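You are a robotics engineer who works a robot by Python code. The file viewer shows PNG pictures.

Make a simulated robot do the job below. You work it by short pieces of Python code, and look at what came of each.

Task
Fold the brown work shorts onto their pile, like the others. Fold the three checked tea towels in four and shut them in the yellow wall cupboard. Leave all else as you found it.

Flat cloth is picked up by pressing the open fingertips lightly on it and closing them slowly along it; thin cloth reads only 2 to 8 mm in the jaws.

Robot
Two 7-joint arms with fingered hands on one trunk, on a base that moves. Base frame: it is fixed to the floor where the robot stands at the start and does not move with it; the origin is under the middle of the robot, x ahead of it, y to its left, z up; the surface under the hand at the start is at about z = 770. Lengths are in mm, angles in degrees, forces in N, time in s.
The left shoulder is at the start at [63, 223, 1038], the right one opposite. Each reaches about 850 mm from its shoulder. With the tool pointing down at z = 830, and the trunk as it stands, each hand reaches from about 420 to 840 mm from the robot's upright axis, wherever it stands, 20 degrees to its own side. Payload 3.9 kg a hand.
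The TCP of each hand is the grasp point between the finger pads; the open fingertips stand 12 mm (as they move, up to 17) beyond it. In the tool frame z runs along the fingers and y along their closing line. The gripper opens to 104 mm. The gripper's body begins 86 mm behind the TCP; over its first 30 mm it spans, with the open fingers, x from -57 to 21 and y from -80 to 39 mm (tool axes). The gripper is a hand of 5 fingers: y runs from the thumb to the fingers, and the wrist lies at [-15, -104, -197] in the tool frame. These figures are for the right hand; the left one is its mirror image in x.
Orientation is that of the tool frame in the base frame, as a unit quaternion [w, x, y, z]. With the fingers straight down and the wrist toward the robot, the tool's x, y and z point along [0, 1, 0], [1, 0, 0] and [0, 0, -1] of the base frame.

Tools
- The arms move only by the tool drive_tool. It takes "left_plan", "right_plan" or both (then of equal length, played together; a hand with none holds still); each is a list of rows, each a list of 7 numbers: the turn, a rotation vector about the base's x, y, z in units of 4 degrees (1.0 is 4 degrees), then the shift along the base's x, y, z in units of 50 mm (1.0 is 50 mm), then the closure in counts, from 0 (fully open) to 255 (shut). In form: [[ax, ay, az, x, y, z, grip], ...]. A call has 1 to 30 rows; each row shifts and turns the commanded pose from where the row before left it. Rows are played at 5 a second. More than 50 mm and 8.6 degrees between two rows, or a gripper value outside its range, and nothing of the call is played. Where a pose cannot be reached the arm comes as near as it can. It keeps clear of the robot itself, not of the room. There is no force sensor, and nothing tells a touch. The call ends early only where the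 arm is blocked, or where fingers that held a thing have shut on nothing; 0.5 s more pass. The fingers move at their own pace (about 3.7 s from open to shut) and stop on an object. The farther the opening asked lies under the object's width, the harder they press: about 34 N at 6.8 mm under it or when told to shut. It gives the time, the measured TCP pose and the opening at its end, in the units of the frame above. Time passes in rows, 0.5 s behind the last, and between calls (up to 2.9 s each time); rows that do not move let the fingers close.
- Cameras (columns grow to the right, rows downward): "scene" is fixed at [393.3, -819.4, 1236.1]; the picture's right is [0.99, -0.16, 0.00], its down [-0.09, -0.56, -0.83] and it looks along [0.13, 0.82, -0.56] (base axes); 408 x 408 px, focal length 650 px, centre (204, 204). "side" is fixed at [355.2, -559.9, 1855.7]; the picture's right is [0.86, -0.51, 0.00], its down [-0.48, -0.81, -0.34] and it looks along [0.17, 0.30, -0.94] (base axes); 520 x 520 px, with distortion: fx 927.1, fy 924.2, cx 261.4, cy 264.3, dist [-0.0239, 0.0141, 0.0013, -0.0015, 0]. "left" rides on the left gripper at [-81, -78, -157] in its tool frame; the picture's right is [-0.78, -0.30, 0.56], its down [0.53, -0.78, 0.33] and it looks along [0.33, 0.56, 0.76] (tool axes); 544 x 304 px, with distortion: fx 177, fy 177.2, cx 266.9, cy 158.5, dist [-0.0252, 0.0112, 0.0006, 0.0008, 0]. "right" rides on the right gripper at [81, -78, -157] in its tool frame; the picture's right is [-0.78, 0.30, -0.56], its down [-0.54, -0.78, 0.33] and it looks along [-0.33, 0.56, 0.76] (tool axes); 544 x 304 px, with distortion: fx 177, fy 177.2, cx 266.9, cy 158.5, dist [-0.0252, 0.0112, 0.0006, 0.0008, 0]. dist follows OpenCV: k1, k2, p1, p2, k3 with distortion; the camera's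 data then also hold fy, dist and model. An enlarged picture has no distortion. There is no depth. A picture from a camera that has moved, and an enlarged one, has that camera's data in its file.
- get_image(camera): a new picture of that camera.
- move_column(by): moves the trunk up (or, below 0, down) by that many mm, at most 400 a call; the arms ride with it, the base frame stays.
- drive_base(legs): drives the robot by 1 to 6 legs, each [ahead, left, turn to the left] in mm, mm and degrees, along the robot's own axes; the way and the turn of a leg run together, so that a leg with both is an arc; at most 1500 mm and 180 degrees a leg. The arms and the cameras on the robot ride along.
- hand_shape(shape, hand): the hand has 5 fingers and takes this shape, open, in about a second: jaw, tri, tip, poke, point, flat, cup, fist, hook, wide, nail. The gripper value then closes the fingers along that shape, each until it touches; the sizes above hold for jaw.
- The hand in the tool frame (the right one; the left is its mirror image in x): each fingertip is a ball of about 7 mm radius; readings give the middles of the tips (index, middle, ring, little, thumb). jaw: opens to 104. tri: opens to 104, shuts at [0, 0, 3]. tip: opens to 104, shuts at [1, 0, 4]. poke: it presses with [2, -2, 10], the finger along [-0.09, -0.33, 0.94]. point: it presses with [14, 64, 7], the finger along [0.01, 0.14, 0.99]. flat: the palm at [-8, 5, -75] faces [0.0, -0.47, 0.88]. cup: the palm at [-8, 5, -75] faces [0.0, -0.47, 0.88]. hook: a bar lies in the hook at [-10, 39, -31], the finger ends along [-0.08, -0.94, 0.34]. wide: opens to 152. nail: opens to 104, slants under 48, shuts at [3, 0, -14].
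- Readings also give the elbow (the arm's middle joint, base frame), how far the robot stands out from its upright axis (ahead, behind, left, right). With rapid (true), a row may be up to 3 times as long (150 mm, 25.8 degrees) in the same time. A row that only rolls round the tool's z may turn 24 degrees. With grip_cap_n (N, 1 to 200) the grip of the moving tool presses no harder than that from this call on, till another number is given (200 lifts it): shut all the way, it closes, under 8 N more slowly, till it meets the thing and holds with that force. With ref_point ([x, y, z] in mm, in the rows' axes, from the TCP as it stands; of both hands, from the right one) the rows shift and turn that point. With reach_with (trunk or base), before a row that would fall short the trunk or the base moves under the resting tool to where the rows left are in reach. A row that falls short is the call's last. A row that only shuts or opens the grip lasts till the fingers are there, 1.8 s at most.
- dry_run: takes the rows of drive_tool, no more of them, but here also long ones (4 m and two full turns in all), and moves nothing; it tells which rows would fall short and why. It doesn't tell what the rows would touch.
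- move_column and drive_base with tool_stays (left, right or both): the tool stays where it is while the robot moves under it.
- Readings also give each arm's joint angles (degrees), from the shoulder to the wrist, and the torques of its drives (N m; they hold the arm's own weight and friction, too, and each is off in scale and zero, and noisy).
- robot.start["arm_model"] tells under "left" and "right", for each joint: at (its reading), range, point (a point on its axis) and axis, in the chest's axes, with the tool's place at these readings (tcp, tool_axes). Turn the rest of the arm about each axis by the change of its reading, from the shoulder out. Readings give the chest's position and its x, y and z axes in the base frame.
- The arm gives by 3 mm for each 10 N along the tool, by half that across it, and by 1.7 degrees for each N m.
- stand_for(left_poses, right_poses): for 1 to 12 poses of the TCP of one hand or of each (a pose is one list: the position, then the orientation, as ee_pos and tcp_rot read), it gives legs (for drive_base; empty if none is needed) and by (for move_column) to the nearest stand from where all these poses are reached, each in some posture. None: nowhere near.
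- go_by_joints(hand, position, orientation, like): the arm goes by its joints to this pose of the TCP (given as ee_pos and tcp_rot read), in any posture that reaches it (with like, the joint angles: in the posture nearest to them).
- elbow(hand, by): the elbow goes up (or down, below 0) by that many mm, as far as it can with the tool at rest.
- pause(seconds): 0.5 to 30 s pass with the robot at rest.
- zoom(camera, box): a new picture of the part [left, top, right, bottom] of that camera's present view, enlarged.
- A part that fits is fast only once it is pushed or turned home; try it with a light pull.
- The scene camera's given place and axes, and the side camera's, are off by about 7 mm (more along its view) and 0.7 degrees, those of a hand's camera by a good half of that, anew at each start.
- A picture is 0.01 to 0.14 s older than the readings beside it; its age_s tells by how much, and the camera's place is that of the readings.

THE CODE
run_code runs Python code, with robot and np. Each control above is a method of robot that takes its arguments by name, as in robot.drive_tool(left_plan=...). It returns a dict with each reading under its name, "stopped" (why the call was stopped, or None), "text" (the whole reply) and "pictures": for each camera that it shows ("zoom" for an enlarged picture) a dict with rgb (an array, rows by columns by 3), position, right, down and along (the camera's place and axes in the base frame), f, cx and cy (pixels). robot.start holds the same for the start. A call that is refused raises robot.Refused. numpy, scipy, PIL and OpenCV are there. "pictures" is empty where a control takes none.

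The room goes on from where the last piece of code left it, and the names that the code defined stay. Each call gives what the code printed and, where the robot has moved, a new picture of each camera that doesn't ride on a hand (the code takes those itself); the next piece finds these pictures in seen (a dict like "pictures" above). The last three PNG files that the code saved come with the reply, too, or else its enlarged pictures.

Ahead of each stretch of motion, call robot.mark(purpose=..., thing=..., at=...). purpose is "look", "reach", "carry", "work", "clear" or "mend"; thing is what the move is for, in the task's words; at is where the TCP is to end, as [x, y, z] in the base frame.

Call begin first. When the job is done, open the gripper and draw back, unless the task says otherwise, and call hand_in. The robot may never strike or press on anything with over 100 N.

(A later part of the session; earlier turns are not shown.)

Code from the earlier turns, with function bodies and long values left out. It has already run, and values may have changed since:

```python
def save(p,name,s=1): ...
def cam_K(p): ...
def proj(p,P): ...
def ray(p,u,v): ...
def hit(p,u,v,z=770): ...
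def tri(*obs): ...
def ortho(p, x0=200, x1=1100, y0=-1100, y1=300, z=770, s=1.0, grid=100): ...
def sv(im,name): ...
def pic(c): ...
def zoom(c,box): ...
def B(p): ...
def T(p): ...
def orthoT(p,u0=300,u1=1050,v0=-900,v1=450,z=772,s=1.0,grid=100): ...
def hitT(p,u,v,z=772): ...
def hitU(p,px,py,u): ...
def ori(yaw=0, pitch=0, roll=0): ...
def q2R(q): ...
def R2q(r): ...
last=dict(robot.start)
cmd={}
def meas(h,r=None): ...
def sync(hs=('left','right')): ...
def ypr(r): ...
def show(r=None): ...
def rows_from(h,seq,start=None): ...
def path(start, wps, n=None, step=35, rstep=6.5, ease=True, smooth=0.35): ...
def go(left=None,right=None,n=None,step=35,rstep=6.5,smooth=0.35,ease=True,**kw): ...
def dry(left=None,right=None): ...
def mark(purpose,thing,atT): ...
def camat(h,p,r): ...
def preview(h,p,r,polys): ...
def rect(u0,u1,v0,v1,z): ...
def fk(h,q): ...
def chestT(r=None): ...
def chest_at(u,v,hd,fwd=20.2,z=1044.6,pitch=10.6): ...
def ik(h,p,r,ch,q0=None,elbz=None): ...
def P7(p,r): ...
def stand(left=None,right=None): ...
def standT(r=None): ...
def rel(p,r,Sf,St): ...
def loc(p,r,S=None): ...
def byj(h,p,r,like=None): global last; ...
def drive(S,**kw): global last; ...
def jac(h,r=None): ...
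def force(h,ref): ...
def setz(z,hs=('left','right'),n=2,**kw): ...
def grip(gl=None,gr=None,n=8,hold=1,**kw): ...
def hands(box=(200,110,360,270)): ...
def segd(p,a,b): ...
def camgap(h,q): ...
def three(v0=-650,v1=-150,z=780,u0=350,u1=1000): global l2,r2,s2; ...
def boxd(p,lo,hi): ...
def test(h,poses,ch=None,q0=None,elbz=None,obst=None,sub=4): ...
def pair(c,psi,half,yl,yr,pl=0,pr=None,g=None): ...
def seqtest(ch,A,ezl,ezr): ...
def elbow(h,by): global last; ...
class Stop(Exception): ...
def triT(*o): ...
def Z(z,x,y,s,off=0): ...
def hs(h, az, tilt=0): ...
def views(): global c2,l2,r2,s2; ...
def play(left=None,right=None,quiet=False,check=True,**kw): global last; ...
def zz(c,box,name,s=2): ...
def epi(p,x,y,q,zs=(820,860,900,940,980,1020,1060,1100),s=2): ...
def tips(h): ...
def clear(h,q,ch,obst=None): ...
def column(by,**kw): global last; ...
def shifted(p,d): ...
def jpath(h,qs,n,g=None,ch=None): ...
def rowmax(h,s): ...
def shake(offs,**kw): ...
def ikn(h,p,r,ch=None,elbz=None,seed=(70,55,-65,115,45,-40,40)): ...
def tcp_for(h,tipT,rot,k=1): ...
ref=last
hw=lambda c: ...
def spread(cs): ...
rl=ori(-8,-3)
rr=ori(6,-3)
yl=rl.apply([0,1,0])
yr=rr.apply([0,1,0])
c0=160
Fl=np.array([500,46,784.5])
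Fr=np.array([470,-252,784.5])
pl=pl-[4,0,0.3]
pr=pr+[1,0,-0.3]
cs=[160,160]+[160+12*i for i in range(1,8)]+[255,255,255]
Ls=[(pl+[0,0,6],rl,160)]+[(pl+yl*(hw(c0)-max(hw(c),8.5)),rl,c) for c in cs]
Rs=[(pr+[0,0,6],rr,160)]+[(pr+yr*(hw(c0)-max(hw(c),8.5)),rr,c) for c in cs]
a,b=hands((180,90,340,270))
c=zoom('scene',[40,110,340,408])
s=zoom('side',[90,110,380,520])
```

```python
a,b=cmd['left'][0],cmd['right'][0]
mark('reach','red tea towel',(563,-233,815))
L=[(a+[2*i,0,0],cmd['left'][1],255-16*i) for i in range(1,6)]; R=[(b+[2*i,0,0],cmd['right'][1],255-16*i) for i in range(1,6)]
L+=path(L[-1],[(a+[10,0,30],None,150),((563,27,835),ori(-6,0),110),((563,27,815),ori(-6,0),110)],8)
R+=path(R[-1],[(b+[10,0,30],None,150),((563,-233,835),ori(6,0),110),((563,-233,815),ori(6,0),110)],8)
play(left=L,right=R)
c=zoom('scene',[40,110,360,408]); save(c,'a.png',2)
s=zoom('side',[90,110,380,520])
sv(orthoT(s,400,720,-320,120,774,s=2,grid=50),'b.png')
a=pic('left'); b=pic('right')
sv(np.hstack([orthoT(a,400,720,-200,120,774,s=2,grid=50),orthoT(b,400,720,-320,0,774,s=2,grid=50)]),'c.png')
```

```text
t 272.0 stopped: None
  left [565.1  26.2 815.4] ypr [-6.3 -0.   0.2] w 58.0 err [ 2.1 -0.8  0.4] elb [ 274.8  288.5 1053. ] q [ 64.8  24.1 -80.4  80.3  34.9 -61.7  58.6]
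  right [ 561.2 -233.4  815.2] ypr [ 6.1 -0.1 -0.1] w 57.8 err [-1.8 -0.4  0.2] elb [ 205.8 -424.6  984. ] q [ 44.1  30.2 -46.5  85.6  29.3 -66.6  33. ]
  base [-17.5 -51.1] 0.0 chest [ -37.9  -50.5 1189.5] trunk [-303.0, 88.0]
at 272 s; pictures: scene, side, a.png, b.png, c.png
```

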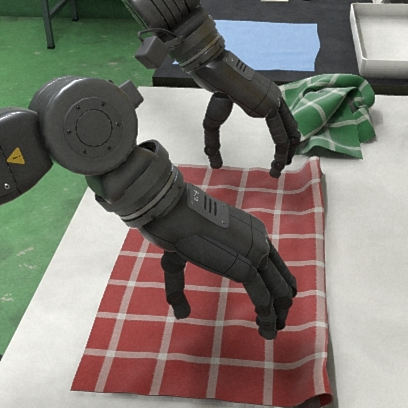

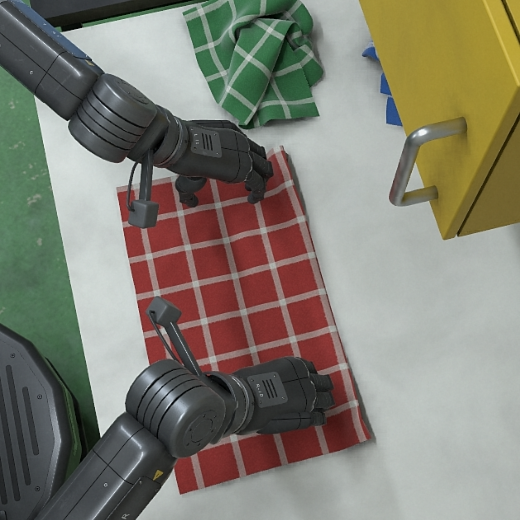

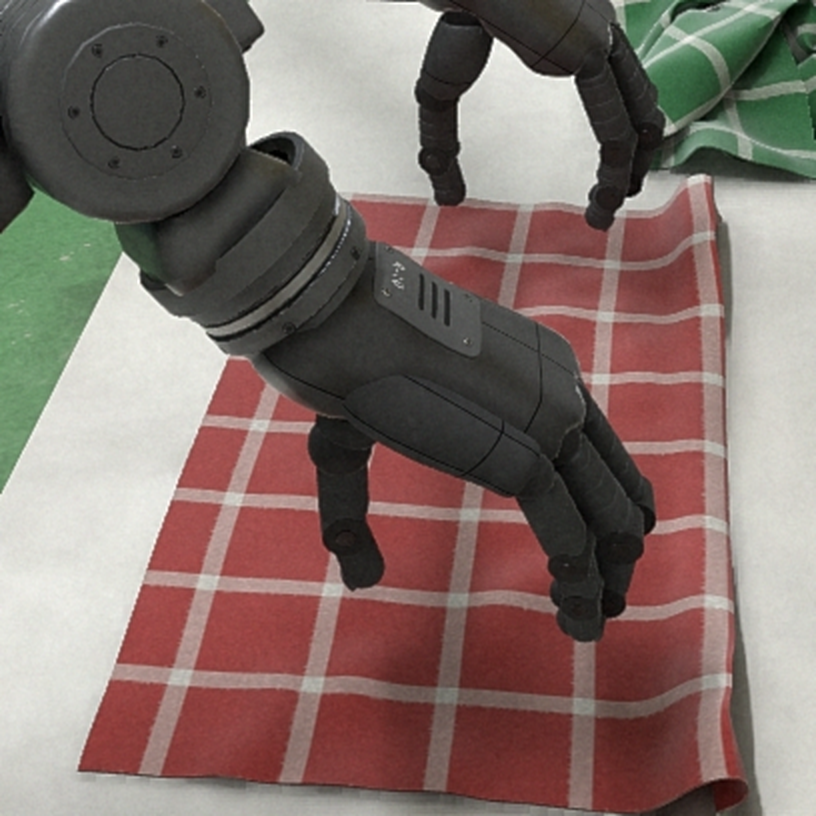

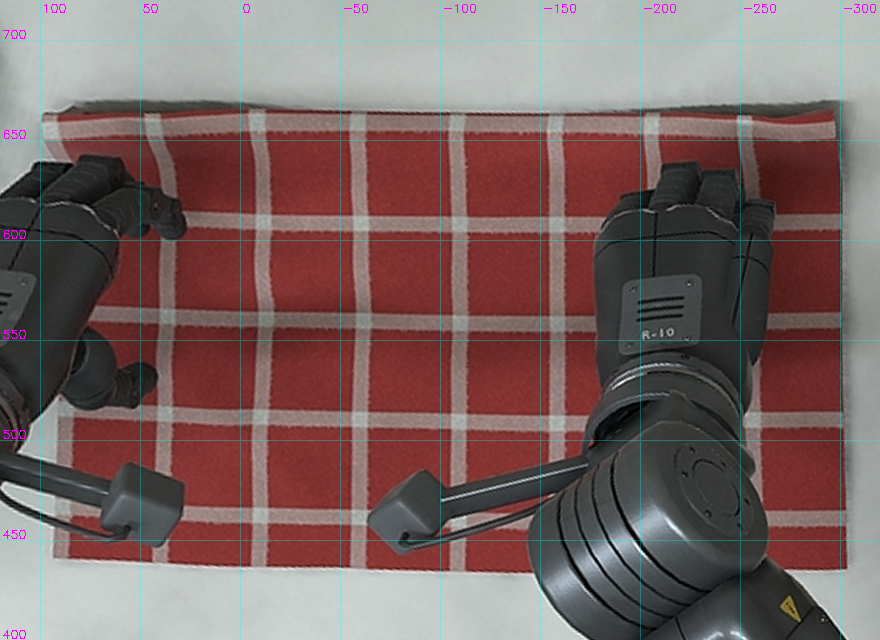

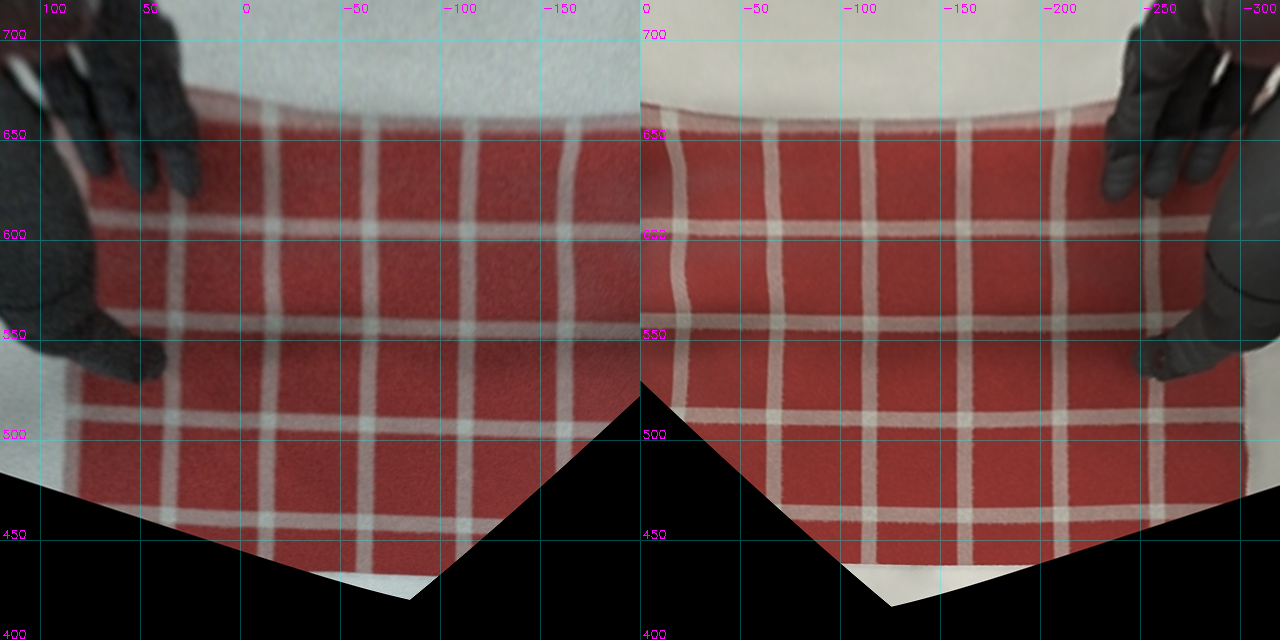

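```python
rl=ori(-6,0); rr=ori(6,0)
pl=np.array([564,27,781.5]); pr=np.array([565.5,-233,781.5])
go(left=[(pl,rl,130)],right=[(pr,rr,130)],n=4,quiet=True)
mark('work','red tea towel',(565,-233,905))
grip(255,255,n=10,hold=2,grip_cap_n=12)
go(left=[((564,29,905),rl,None)],right=[((565,-235,905),rr,None)],n=9)
c=zoom('scene',[40,40,400,408]); save(c,'a.png',2)
views()
c=zoom('scene',[40,40,400,408]); save(c,'c.png',2)
```

```text
STOPPED stopped in row 12 (left hand): the held thing left the tool; the commanded pose is now the measured one stopped in row 12 (left hand): the held thing left the tool; the commanded pose is now the measured one
t 277.9 stopped: stopped in row 12 (left hand): the held thing left the tool; the commanded pose is now the measured one
  left [566.   25.5 783.8] ypr [-6.3 -0.   0.2] w 0.0 err [ 2.  -1.5  2.3] elb [ 272.9  280.7 1041. ] q [ 63.   22.6 -82.2  76.3  33.1 -57.8  59.5]
  right [ 564.1 -232.6  782.4] ypr [ 6.1 -0.1 -0.1] w 8.2 err [-1.4  0.4  0.9] elb [ 202.4 -416.2  973. ] q [ 42.3  28.5 -47.2  81.1  27.6 -61.9  32.4]
  base [-17.5 -51.1] 0.0 chest [ -38.1  -50.4 1188.8] trunk [-303.0, 88.0]
Traceback (most recent call last):
  File "code106", line 5, in <module>
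    grip(255,255,n=10,hold=2,grip_cap_n=12)
    ~~~~^^^^^^^^^^^^^^^^^^^^^^^^^^^^^^^^^^^
  File "code19", line 7, in grip
    return play(**a,**kw)
  File "code52", line 19, in play
    print('STOPPED',last['stopped'],last['text'].split('\n')[-1]); show(); sync(tuple(seqs)); raise Stop()
                                                                                              ^^^^^^^^^^^^
Stop
at 278 s; pictures: scene, side
```

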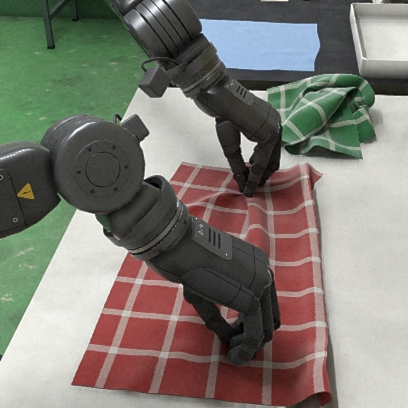

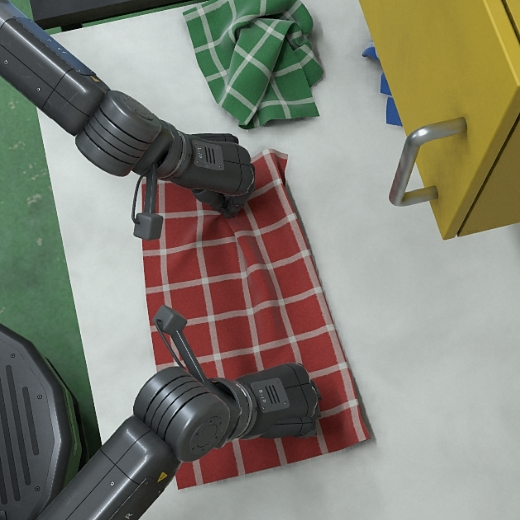

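```python
a,b=hands((180,90,340,270))
c=zoom('scene',[160,120,340,408]); save(c,'a.png',2)
s=zoom('side',[90,110,380,520])
sv(orthoT(s,400,720,-320,120,774,s=2,grid=50),'b.png')
print(force('left',ref)[:3],force('right',ref)[:3]); print(tips('left'),tips('right')); print(cmd['left'][2],cmd['right'][2])
```

```text
[-6.1  2.9  1.2] [-3.4 -1.8 -2. ]
[[568.7  18.1 778.9]
 [569.7  36.5 779.9]
 [569.6  52.2 783.1]
 [571.7  68.5 796.6]
 [564.   26.7 781.7]] [[ 571.8 -226.4  779.4]
 [ 574.8 -242.4  780.1]
 [ 574.2 -258.5  782. ]
 [ 577.8 -272.7  793.9]
 [ 563.6 -232.8  783.2]]
255.0 255.0
at 281 s; pictures: h.png, a.png, b.png
```

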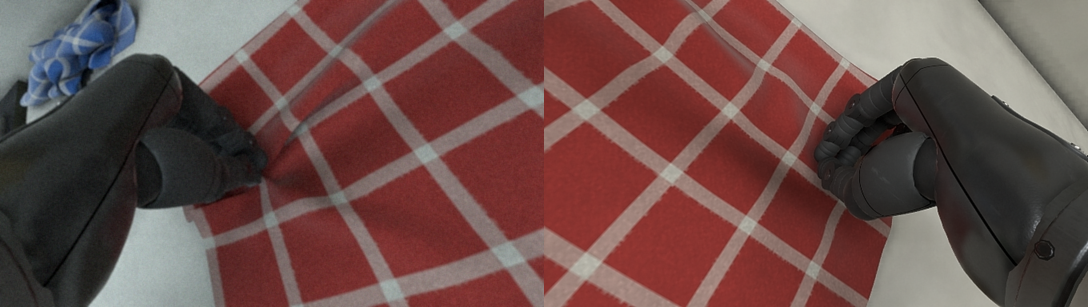

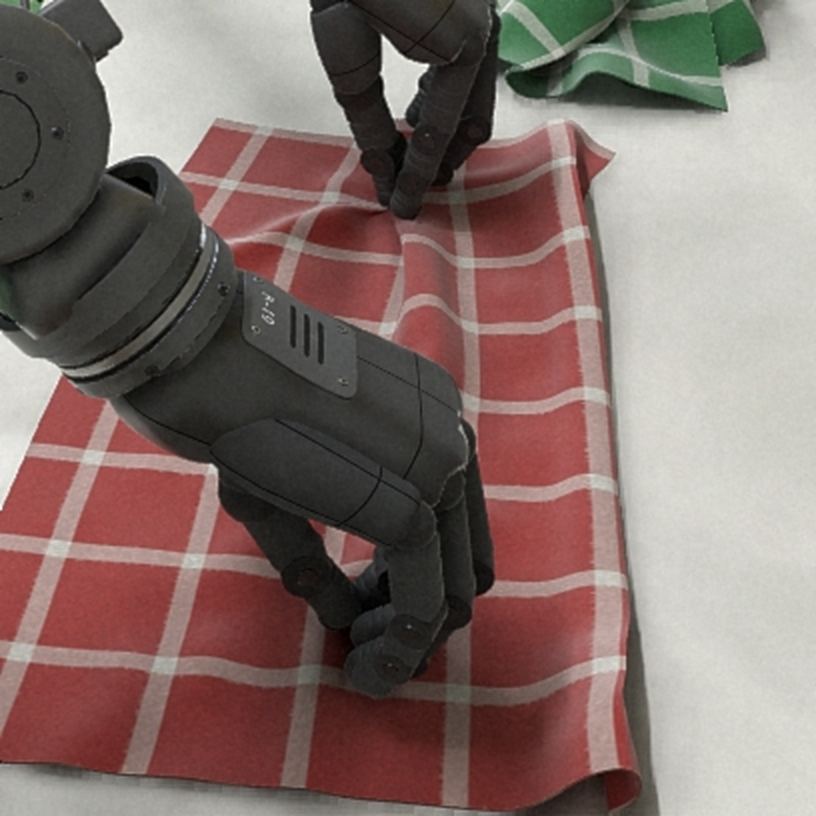

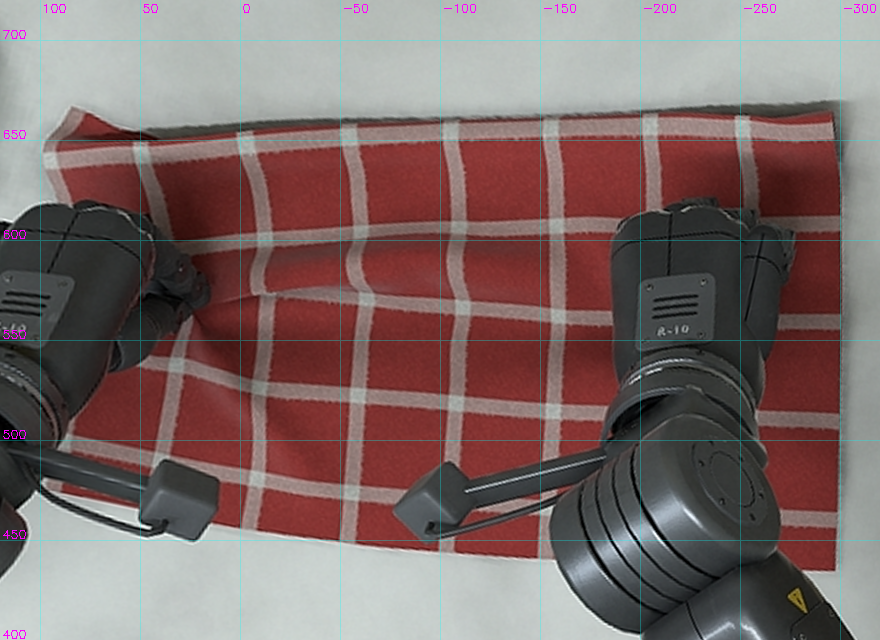

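```python
mark('mend','red tea towel',(573,-233,780))
cmd['left']=(np.array([564,27,782.0]),rl,255); cmd['right']=(np.array([565.5,-233,783.0]),rr,255)
L=[(np.array([564,27,782.0]),rl,255-14*i) for i in range(1,10)]; R=[(np.array([565.5+i*0.8,-233,783.0+min(i,3)*2]),rr,255-14*i) for i in range(1,10)]
L+=[(np.array([566,27,790.0]),rl,129),(np.array([572,27,790.0]),rl,129)]
play(left=L,right=R)
a,b=hands((150,70,360,280))
s=zoom('side',[90,110,380,520])
sv(orthoT(s,400,720,-320,120,774,s=2,grid=50),'b.png')
sv(np.hstack([orthoT(a,480,660,-80,100,774,s=4,grid=20),orthoT(b,480,660,-300,-120,774,s=4,grid=20)]),'c.png')
```

```text
t 285.2 stopped: None
  left [574.1  25.7 791.8] ypr [-6.3 -0.   0.2] w 49.2 err [ 2.1 -1.3  1.8] elb [ 275.6  278.4 1046. ] q [ 63.9  22.1 -81.6  75.1  34.4 -57.8  58.1]
  right [ 571.4 -232.8  788.3] ypr [ 6.1 -0.1 -0.1] w 50.2 err [-1.3  0.2 -0.7] elb [ 207.8 -413.6  977. ] q [ 43.5  28.  -47.   79.9  28.2 -62.2  31.5]
  base [-17.5 -51.1] 0.0 chest [ -37.9  -50.6 1188.8] trunk [-303.0, 88.0]
at 285 s; pictures: scene, side, h.png, b.png, c.png
```

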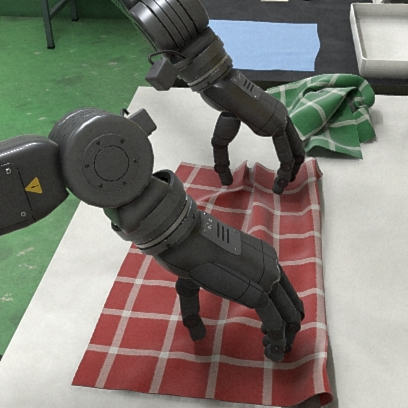

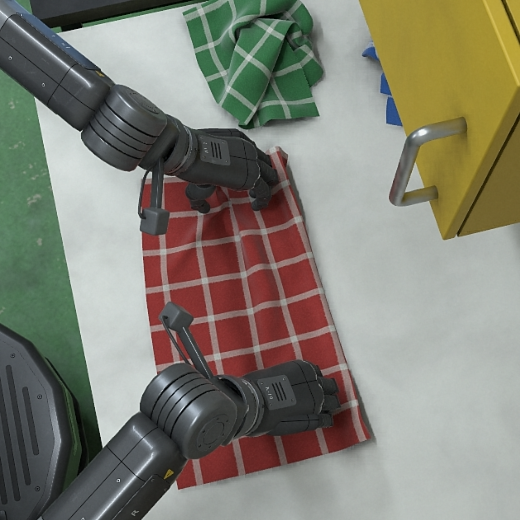

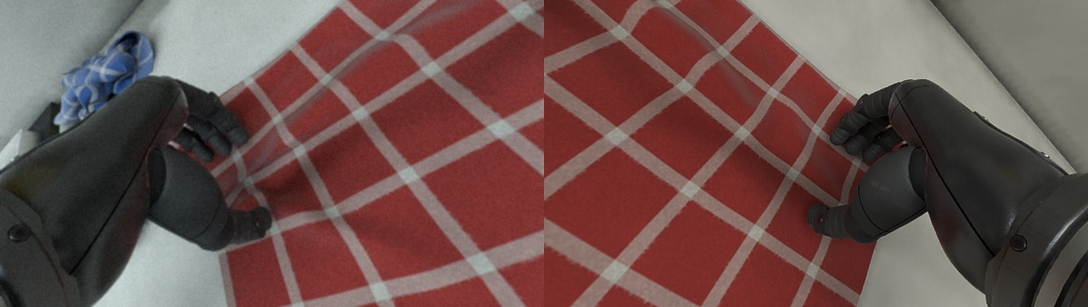

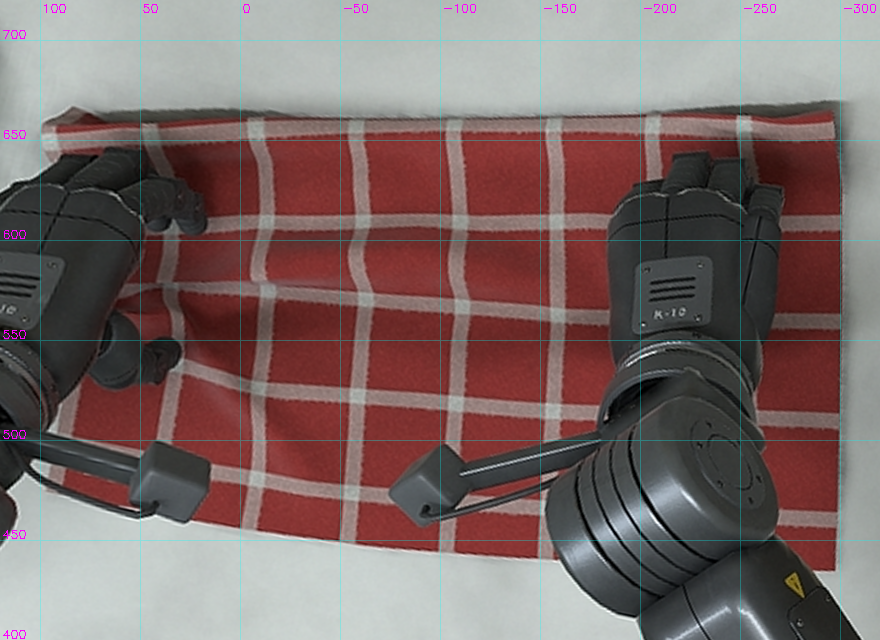

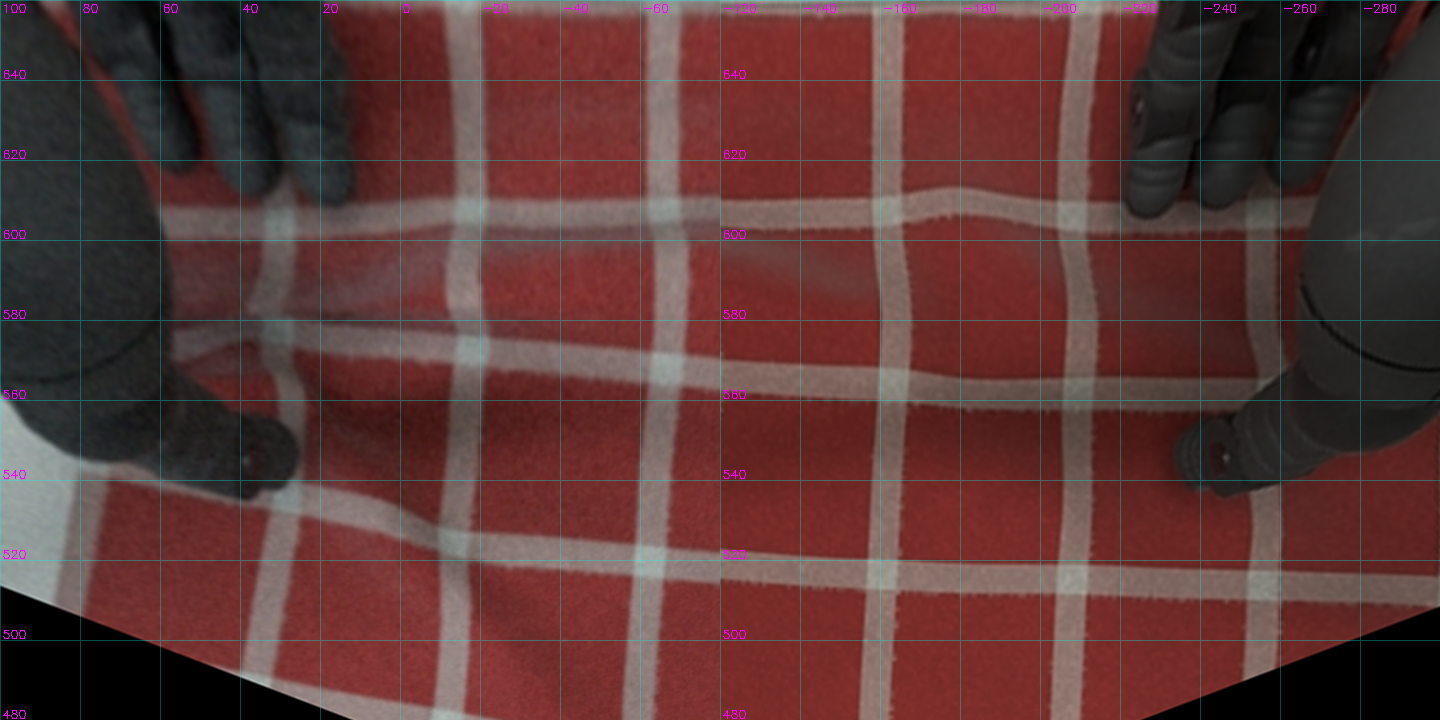

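```python
def pinch(hs_,n=10,hold=2,cap=12,**kw):
    try: grip(255 if 'left' in hs_ else None,255 if 'right' in hs_ else None,n=n,hold=hold,grip_cap_n=cap,**kw)
    except Stop:
        if 'left the tool' not in (last['stopped'] or ''): raise
        for h in hs_: cmd[h]=(cmd[h][0],cmd[h][1],255)
pl=np.array([578,27,780.0]); pr=np.array([570,-233,779.0])
go(left=[(pl+[0,0,8],rl,129),(pl,rl,129)],right=[(pr+[0,0,8],rr,129),(pr,rr,129)],n=3,smooth=0)
print(force('left',ref)[:3],force('right',ref)[:3])
mark('work','red tea towel',(570,-233,905))
pinch(('left','right'),n=10,hold=3)
print(force('left',ref)[:3],force('right',ref)[:3])
a,b=hands((180,90,340,270))
s=zoom('side',[90,110,380,520])
sv(orthoT(s,400,720,-320,120,774,s=2,grid=50),'b.png')
```

```text
t 286.2 stopped: None
  left [580.1  26.  782.8] ypr [-6.3  0.2  0.1] w 49.5 err [ 2.1 -1.   2.8] elb [ 276.6  271.3 1042. ] q [ 63.3  20.9 -81.6  71.9  34.3 -55.9  57. ]
  right [ 568.9 -232.6  782.3] ypr [ 6.1  0.1 -0.1] w 50.8 err [-1.1  0.4  3.3] elb [ 204.7 -413.5  974. ] q [ 42.8  27.9 -47.   79.6  27.7 -61.3  31.7]
  base [-17.5 -51.1] 0.0 chest [ -39.   -50.2 1188.9] trunk [-303.0, 88.0]
[-4.8  1.1  0.8] [-5.8 -2.3  5. ]
t 289.6 stopped: None
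  left [580.1  25.6 783.4] ypr [-6.3  0.1  0.1] w 9.0 err [ 2.1 -1.4  3.4] elb [ 276.6  271.3 1042. ] q [ 63.4  20.9 -81.5  71.9  34.4 -56.   57. ]
  right [ 569.3 -232.1  781.6] ypr [ 6.1  0.2 -0.1] w 10.0 err [-0.7  0.9  2.6] elb [ 205.4 -412.2  974. ] q [ 42.8  27.8 -47.   79.4  27.5 -61.   31.7]
  base [-17.5 -51.1] 0.0 chest [ -39.3  -50.4 1188.8] trunk [-303.0, 88.0]
[-7.2  2.3  3.1] [-4.1 -1.9  3.1]
at 290 s; pictures: scene, side, h.png, b.png
```

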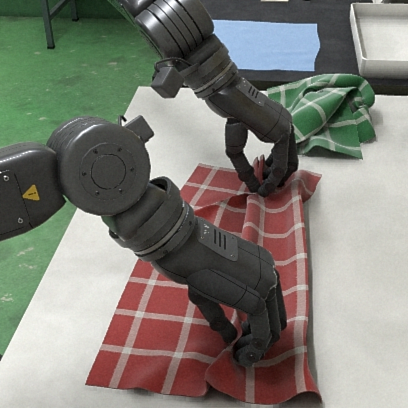

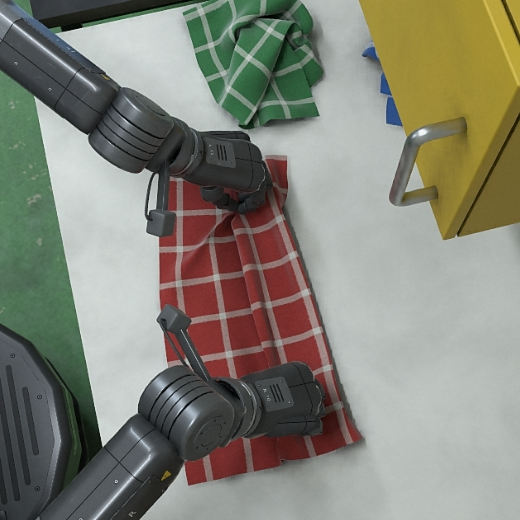

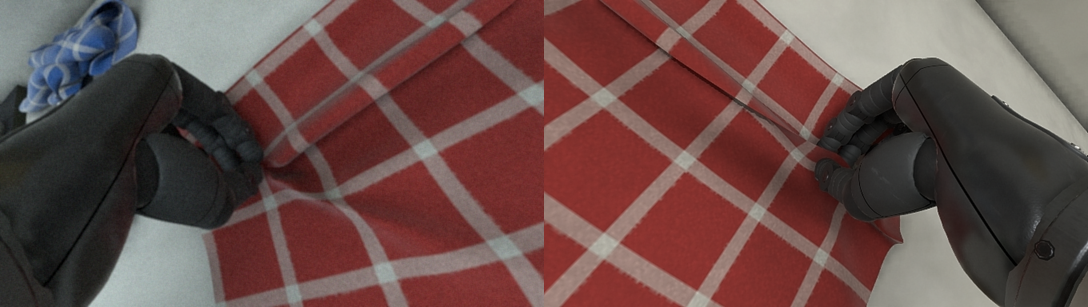

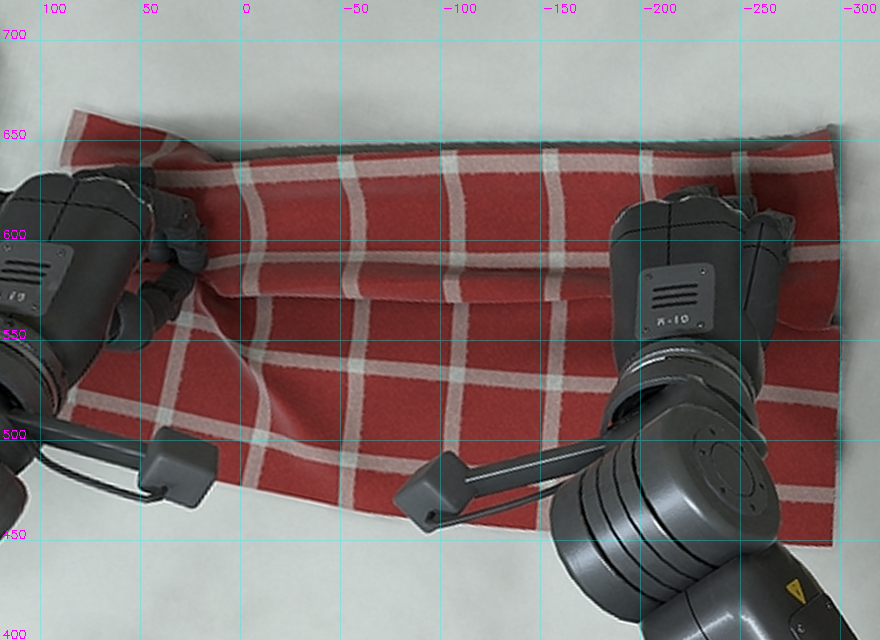

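```python
def safe(f,*a,**k):
    try: return f(*a,**k)
    except Stop:
        if 'left the tool' not in (last['stopped'] or ''): raise
        return False
L=[(np.array([578,27,z]),rl,255) for z in (782,783.5,785,788)]; R=[(np.array([570,-233,z]),rr,255) for z in (781,782.5,784,787)]
L+=path(L[-1],[((574,28,905),rl,None)],7); R+=path(R[-1],[((574,-234,905),rr,None)],7)
safe(play,left=L,right=R)
c=zoom('scene',[40,40,400,408]); save(c,'c.png',2)
views()
```

```text
t 292.3 stopped: None
  left [575.8  26.5 906.7] ypr [-6.3  0.1  0.1] w 5.2 err [ 1.8 -1.5  1.7] elb [ 289.6  294.9 1095. ] q [ 73.1  25.2 -76.8  84.5  43.  -70.2  55. ]
  right [ 572.8 -233.4  904.6] ypr [ 6.1  0.  -0.2] w 7.5 err [-1.2  0.6 -0.4] elb [ 232.1 -425.3 1013. ] q [ 51.8  30.  -42.9  89.4  34.2 -78.   30.9]
  base [-17.5 -51.1] 0.0 chest [ -37.8  -50.5 1188.4] trunk [-303.0, 88.0]
at 293 s; pictures: scene, side, c.png, a.png, b.png
```

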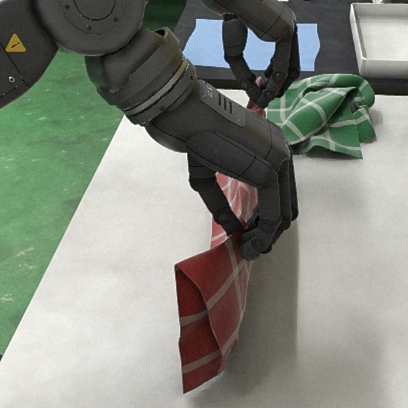

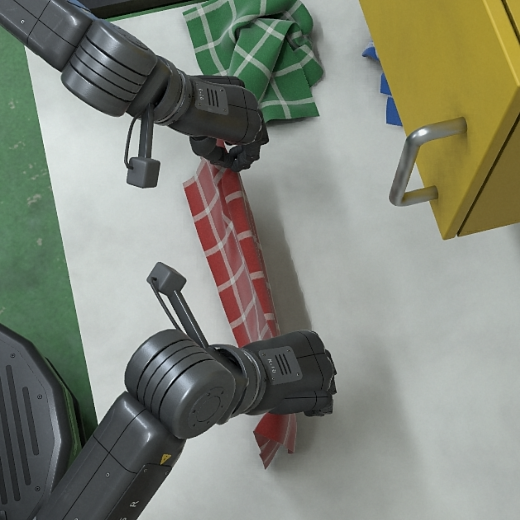

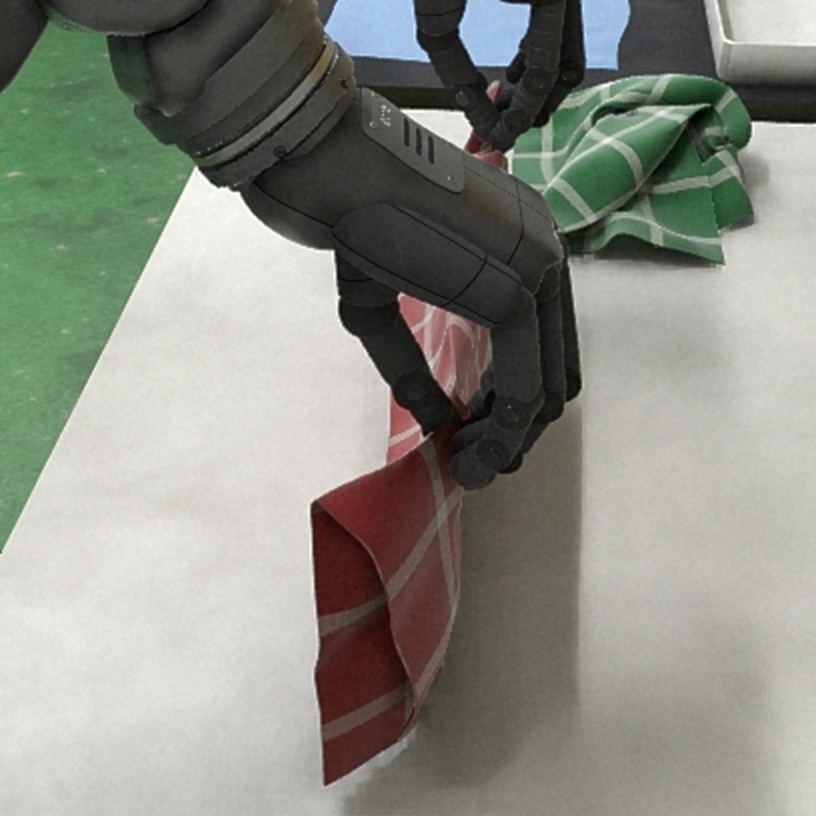

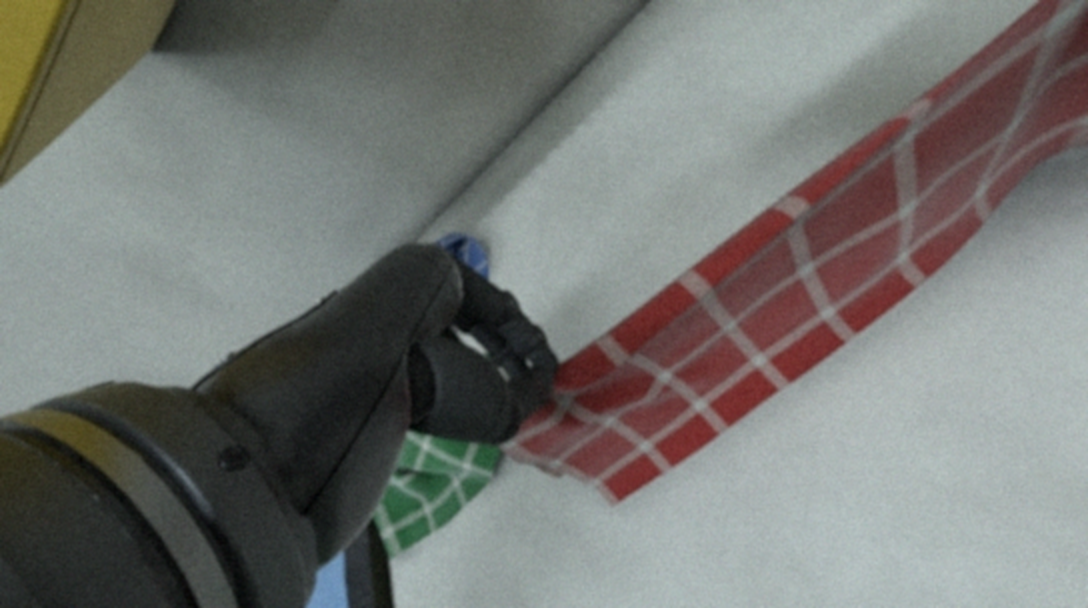

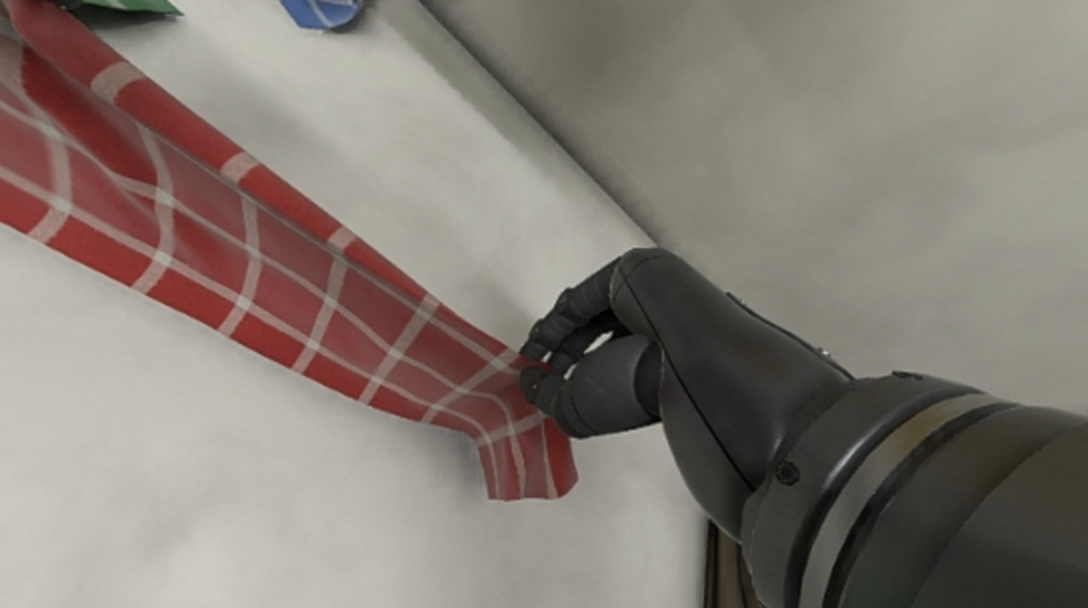

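```python
mark('carry','red tea towel',(574,-262,940))
safe(go,left=[((574,5,940),None,None)],right=[((574,-258,940),None,None)],n=4)
c=zoom('scene',[130,160,330,408]); save(c,'c.png',2)
a=zoom('left',[240,0,544,280]); b=zoom('right',[0,0,304,280]); save(a,'a.png',2); save(b,'b.png',2)
```

```text
t 294.4 stopped: None
  left [576.8   3.1 941.8] ypr [-6.3 -0.   0.2] w 5.2 err [ 2.8 -1.9  1.8] elb [ 301.6  278.6 1114. ] q [ 77.   22.2 -76.6  83.8  45.4 -73.9  55.7]
  right [ 572.6 -257.7  939.8] ypr [ 6.1  0.  -0.2] w 7.5 err [-1.4  0.3 -0.2] elb [ 233.6 -441.5 1031. ] q [ 54.7  33.2 -41.3  90.9  38.7 -80.7  29.1]
  base [-17.5 -51.1] 0.0 chest [ -37.8  -50.9 1188.8] trunk [-303.0, 88.0]
at 295 s; pictures: scene, side, c.png, a.png, b.png
```

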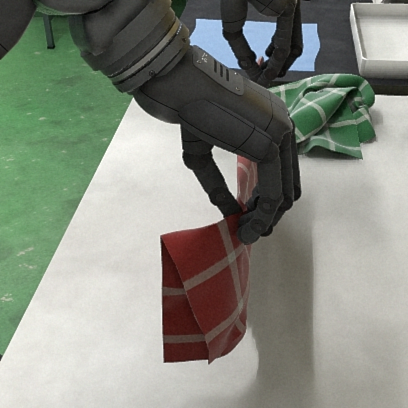

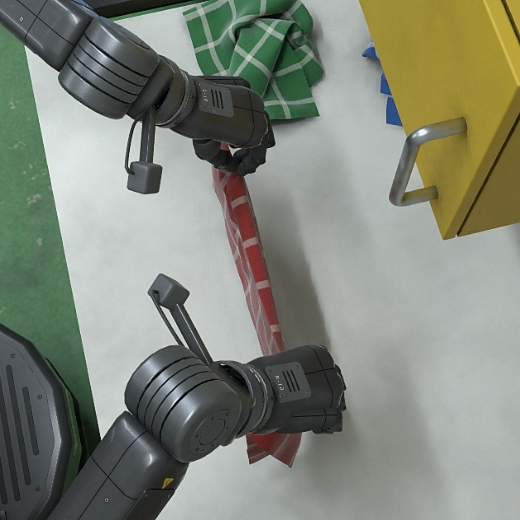

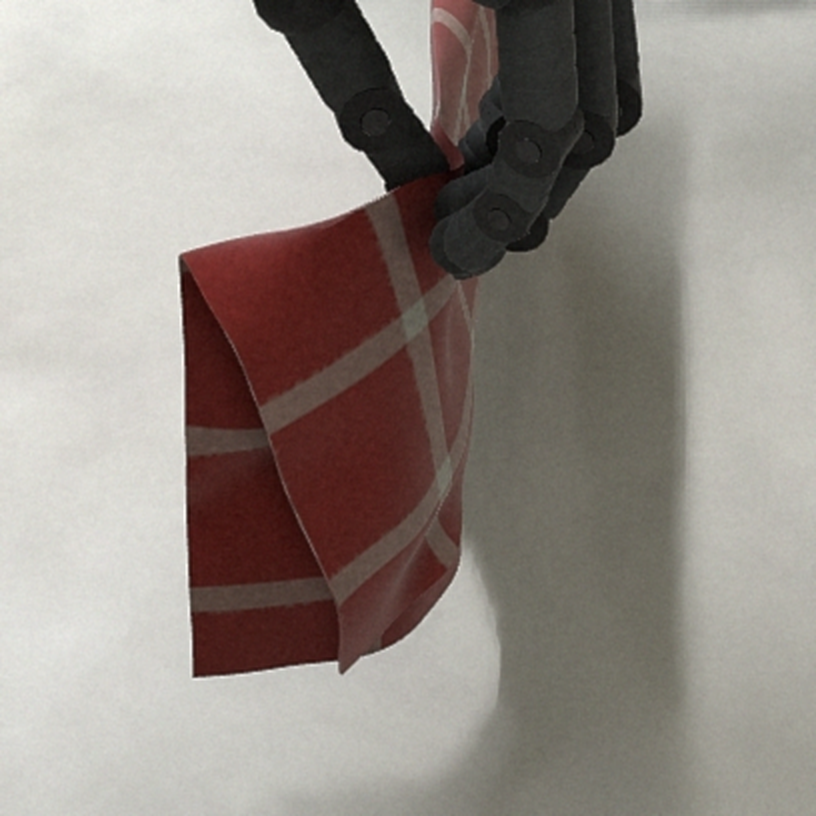

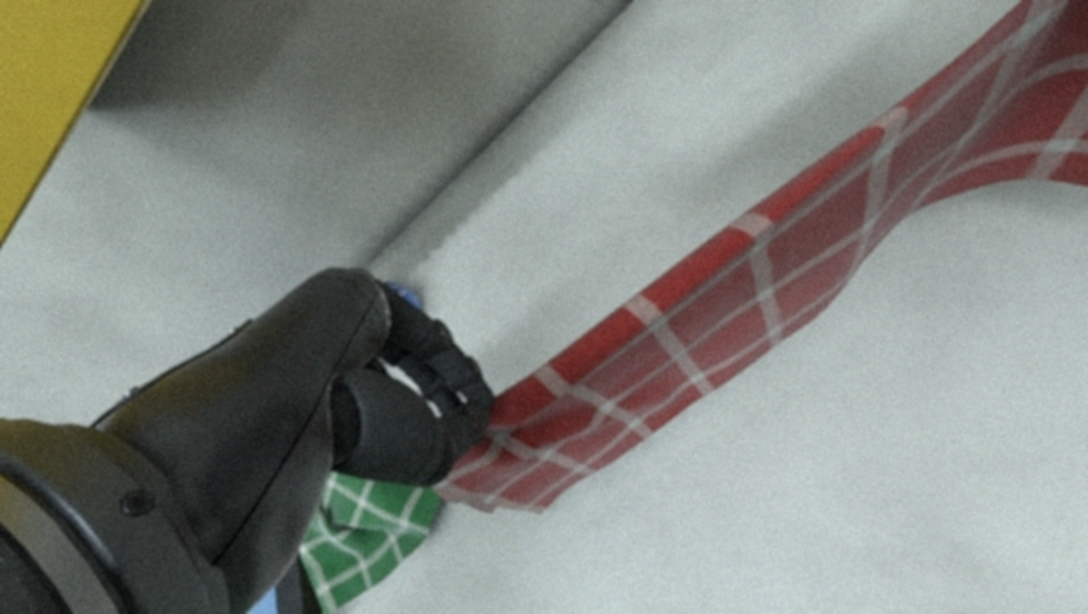

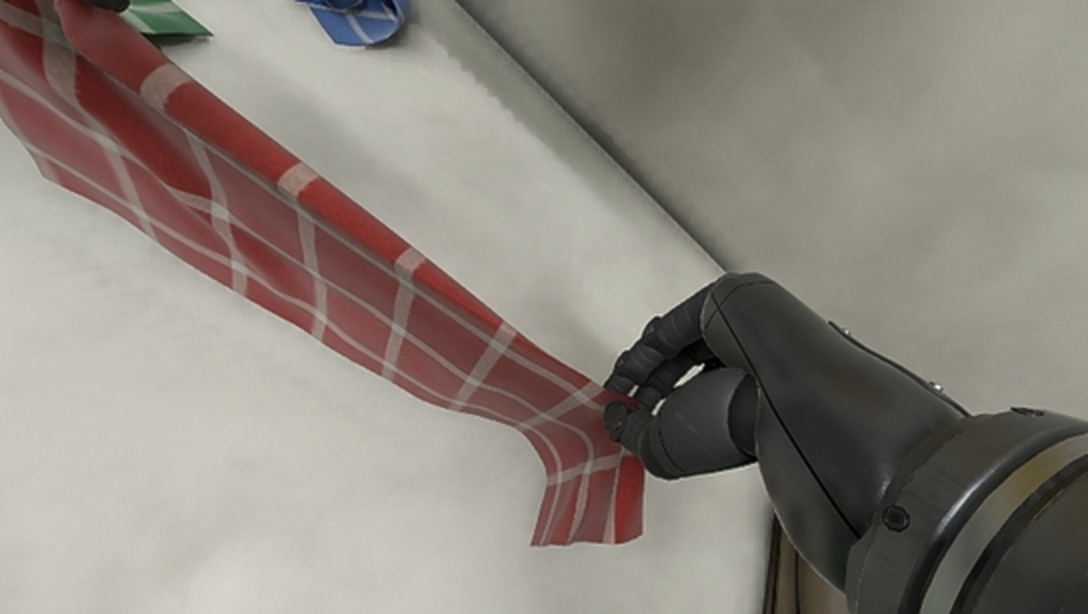

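```python
Lw=[((590,-160,930),ori(-12,5),None),((590,-165,903),ori(-12,8),None),((555,-165,868),ori(-12,12),None),((510,-165,825),ori(-12,18),None),((462,-165,793),ori(-12,22),None)]
Rw=[((590,-423,930),ori(20,5),None),((590,-428,903),ori(22,8),None),((555,-428,868),ori(22,12),None),((510,-428,825),ori(20,18),None),((462,-428,793),ori(16,22),None)]
test('left',Lw); test('right',Rw)
```

```text
l [ 590. -160.  930.] e 0.0 q [ 78.  -3. -80.  62.  38. -67.  57.] elb [ 319.  140. 1111.] cam 107 cup/table [ 82 201]
   l [ 590. -165.  903.] e 0.0 q [ 75.  -3. -82.  62.  33. -63.  61.] elb [ 314.  139. 1095.] cam 107 cup/table [ 87 173]
   l [ 555. -165.  868.] e 0.0 q [ 70.   1. -86.  73.  22. -65.  72.] elb [ 305.  160. 1065.] cam 107 cup/table [117 136]
   l [ 510. -165.  825.] e 0.0 q [ 62.   4. -91.  81.   6. -68.  83.] elb [ 287.  174. 1027.] cam 107 cup/table [177  88]
   l [ 462. -165.  793.] e 0.0 q [ 57.   5. -96.  87.  -5. -73.  91.] elb [268. 181. 997.] cam 107 cup/table [247  53]
   r [ 590. -423.  930.] e 0.0 q [ 51.  47. -31.  74.  65. -64. -13.] elb [ 187. -504. 1049.] cam 107 cup/table [155 149]
   r [ 590. -428.  903.] e 0.0 q [ 46.  47. -29.  73.  68. -58. -19.] elb [ 175. -504. 1036.] cam 107 cup/table [258 151]
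   r [ 555. -428.  868.] e 0.0 q [ 33.  51. -25.  81.  70. -49. -18.] elb [ 127. -523. 1018.] cam 107 cup/table [278 133]
   r [ 510. -428.  825.] e 0.0 q [ 16.  55. -20.  90.  70. -33. -17.] elb [  65. -537. 1006.] cam 107 cup/table [318  88]
   r [ 462. -428.  793.] e 0.0 q [ -2.  55. -12.  97.  61. -22.  -9.] elb [   9. -538.  996.] cam 107 cup/table [369  48]
at 295 s; pictures: none, as the robot has not moved
```

```python
mark('carry','red tea towel',(462,-428,793))
safe(go,left=Lw[:2],right=Rw[:2],n=8)
a=zoom('left',[240,0,544,280]); b=zoom('right',[0,0,304,280]); sv(np.hstack([a['rgb'],b['rgb']]),'a.png')
safe(go,left=Lw[2:],right=Rw[2:],n=9)
a=zoom('left',[200,0,544,280]); b=zoom('right',[0,0,344,280]); save(a,'b.png',2); save(b,'c.png',2)
```

```text
t 297.4 stopped: None
  left [ 592.8 -167.2  904.6] ypr [-12.3   8.    0.3] w 5.2 err [ 2.8 -2.2  1.6] elb [ 316.5  140.3 1107. ] q [ 77.3  -2.4 -86.1  61.9  35.7 -61.8  63. ]
  right [ 589.2 -427.7  902.7] ypr [21.8  7.8 -0.1] w 7.5 err [-0.8  0.3 -0.3] elb [ 173.6 -507.8 1037. ] q [ 46.4  47.5 -30.   73.8  67.3 -58.2 -17.2]
  base [-17.5 -51.1] 0.0 chest [ -37.8  -52.5 1188.2] trunk [-303.0, 88.0]
t 300.2 stopped: None
  left [ 464.3 -166.7  794.6] ypr [-12.1  21.9   0.1] w 5.2 err [ 2.3 -1.7  1.6] elb [ 276.3  178.6 1012. ] q [ 59.7   4.5 -99.4  87.   -2.9 -72.4  93.6]
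  right [ 461.  -428.5  792.3] ypr [16.2 21.8 -0.1] w 7.5 err [-1.  -0.5 -0.7] elb [  11.9 -546.1 1007. ] q [ -0.7  57.3 -15.   97.3  58.4 -20.4  -4.6]
  base [-17.5 -51.1] 0.0 chest [ -39.6  -52.5 1189.2] trunk [-303.0, 88.0]
at 300 s; pictures: scene, side, a.png, b.png, c.png
```

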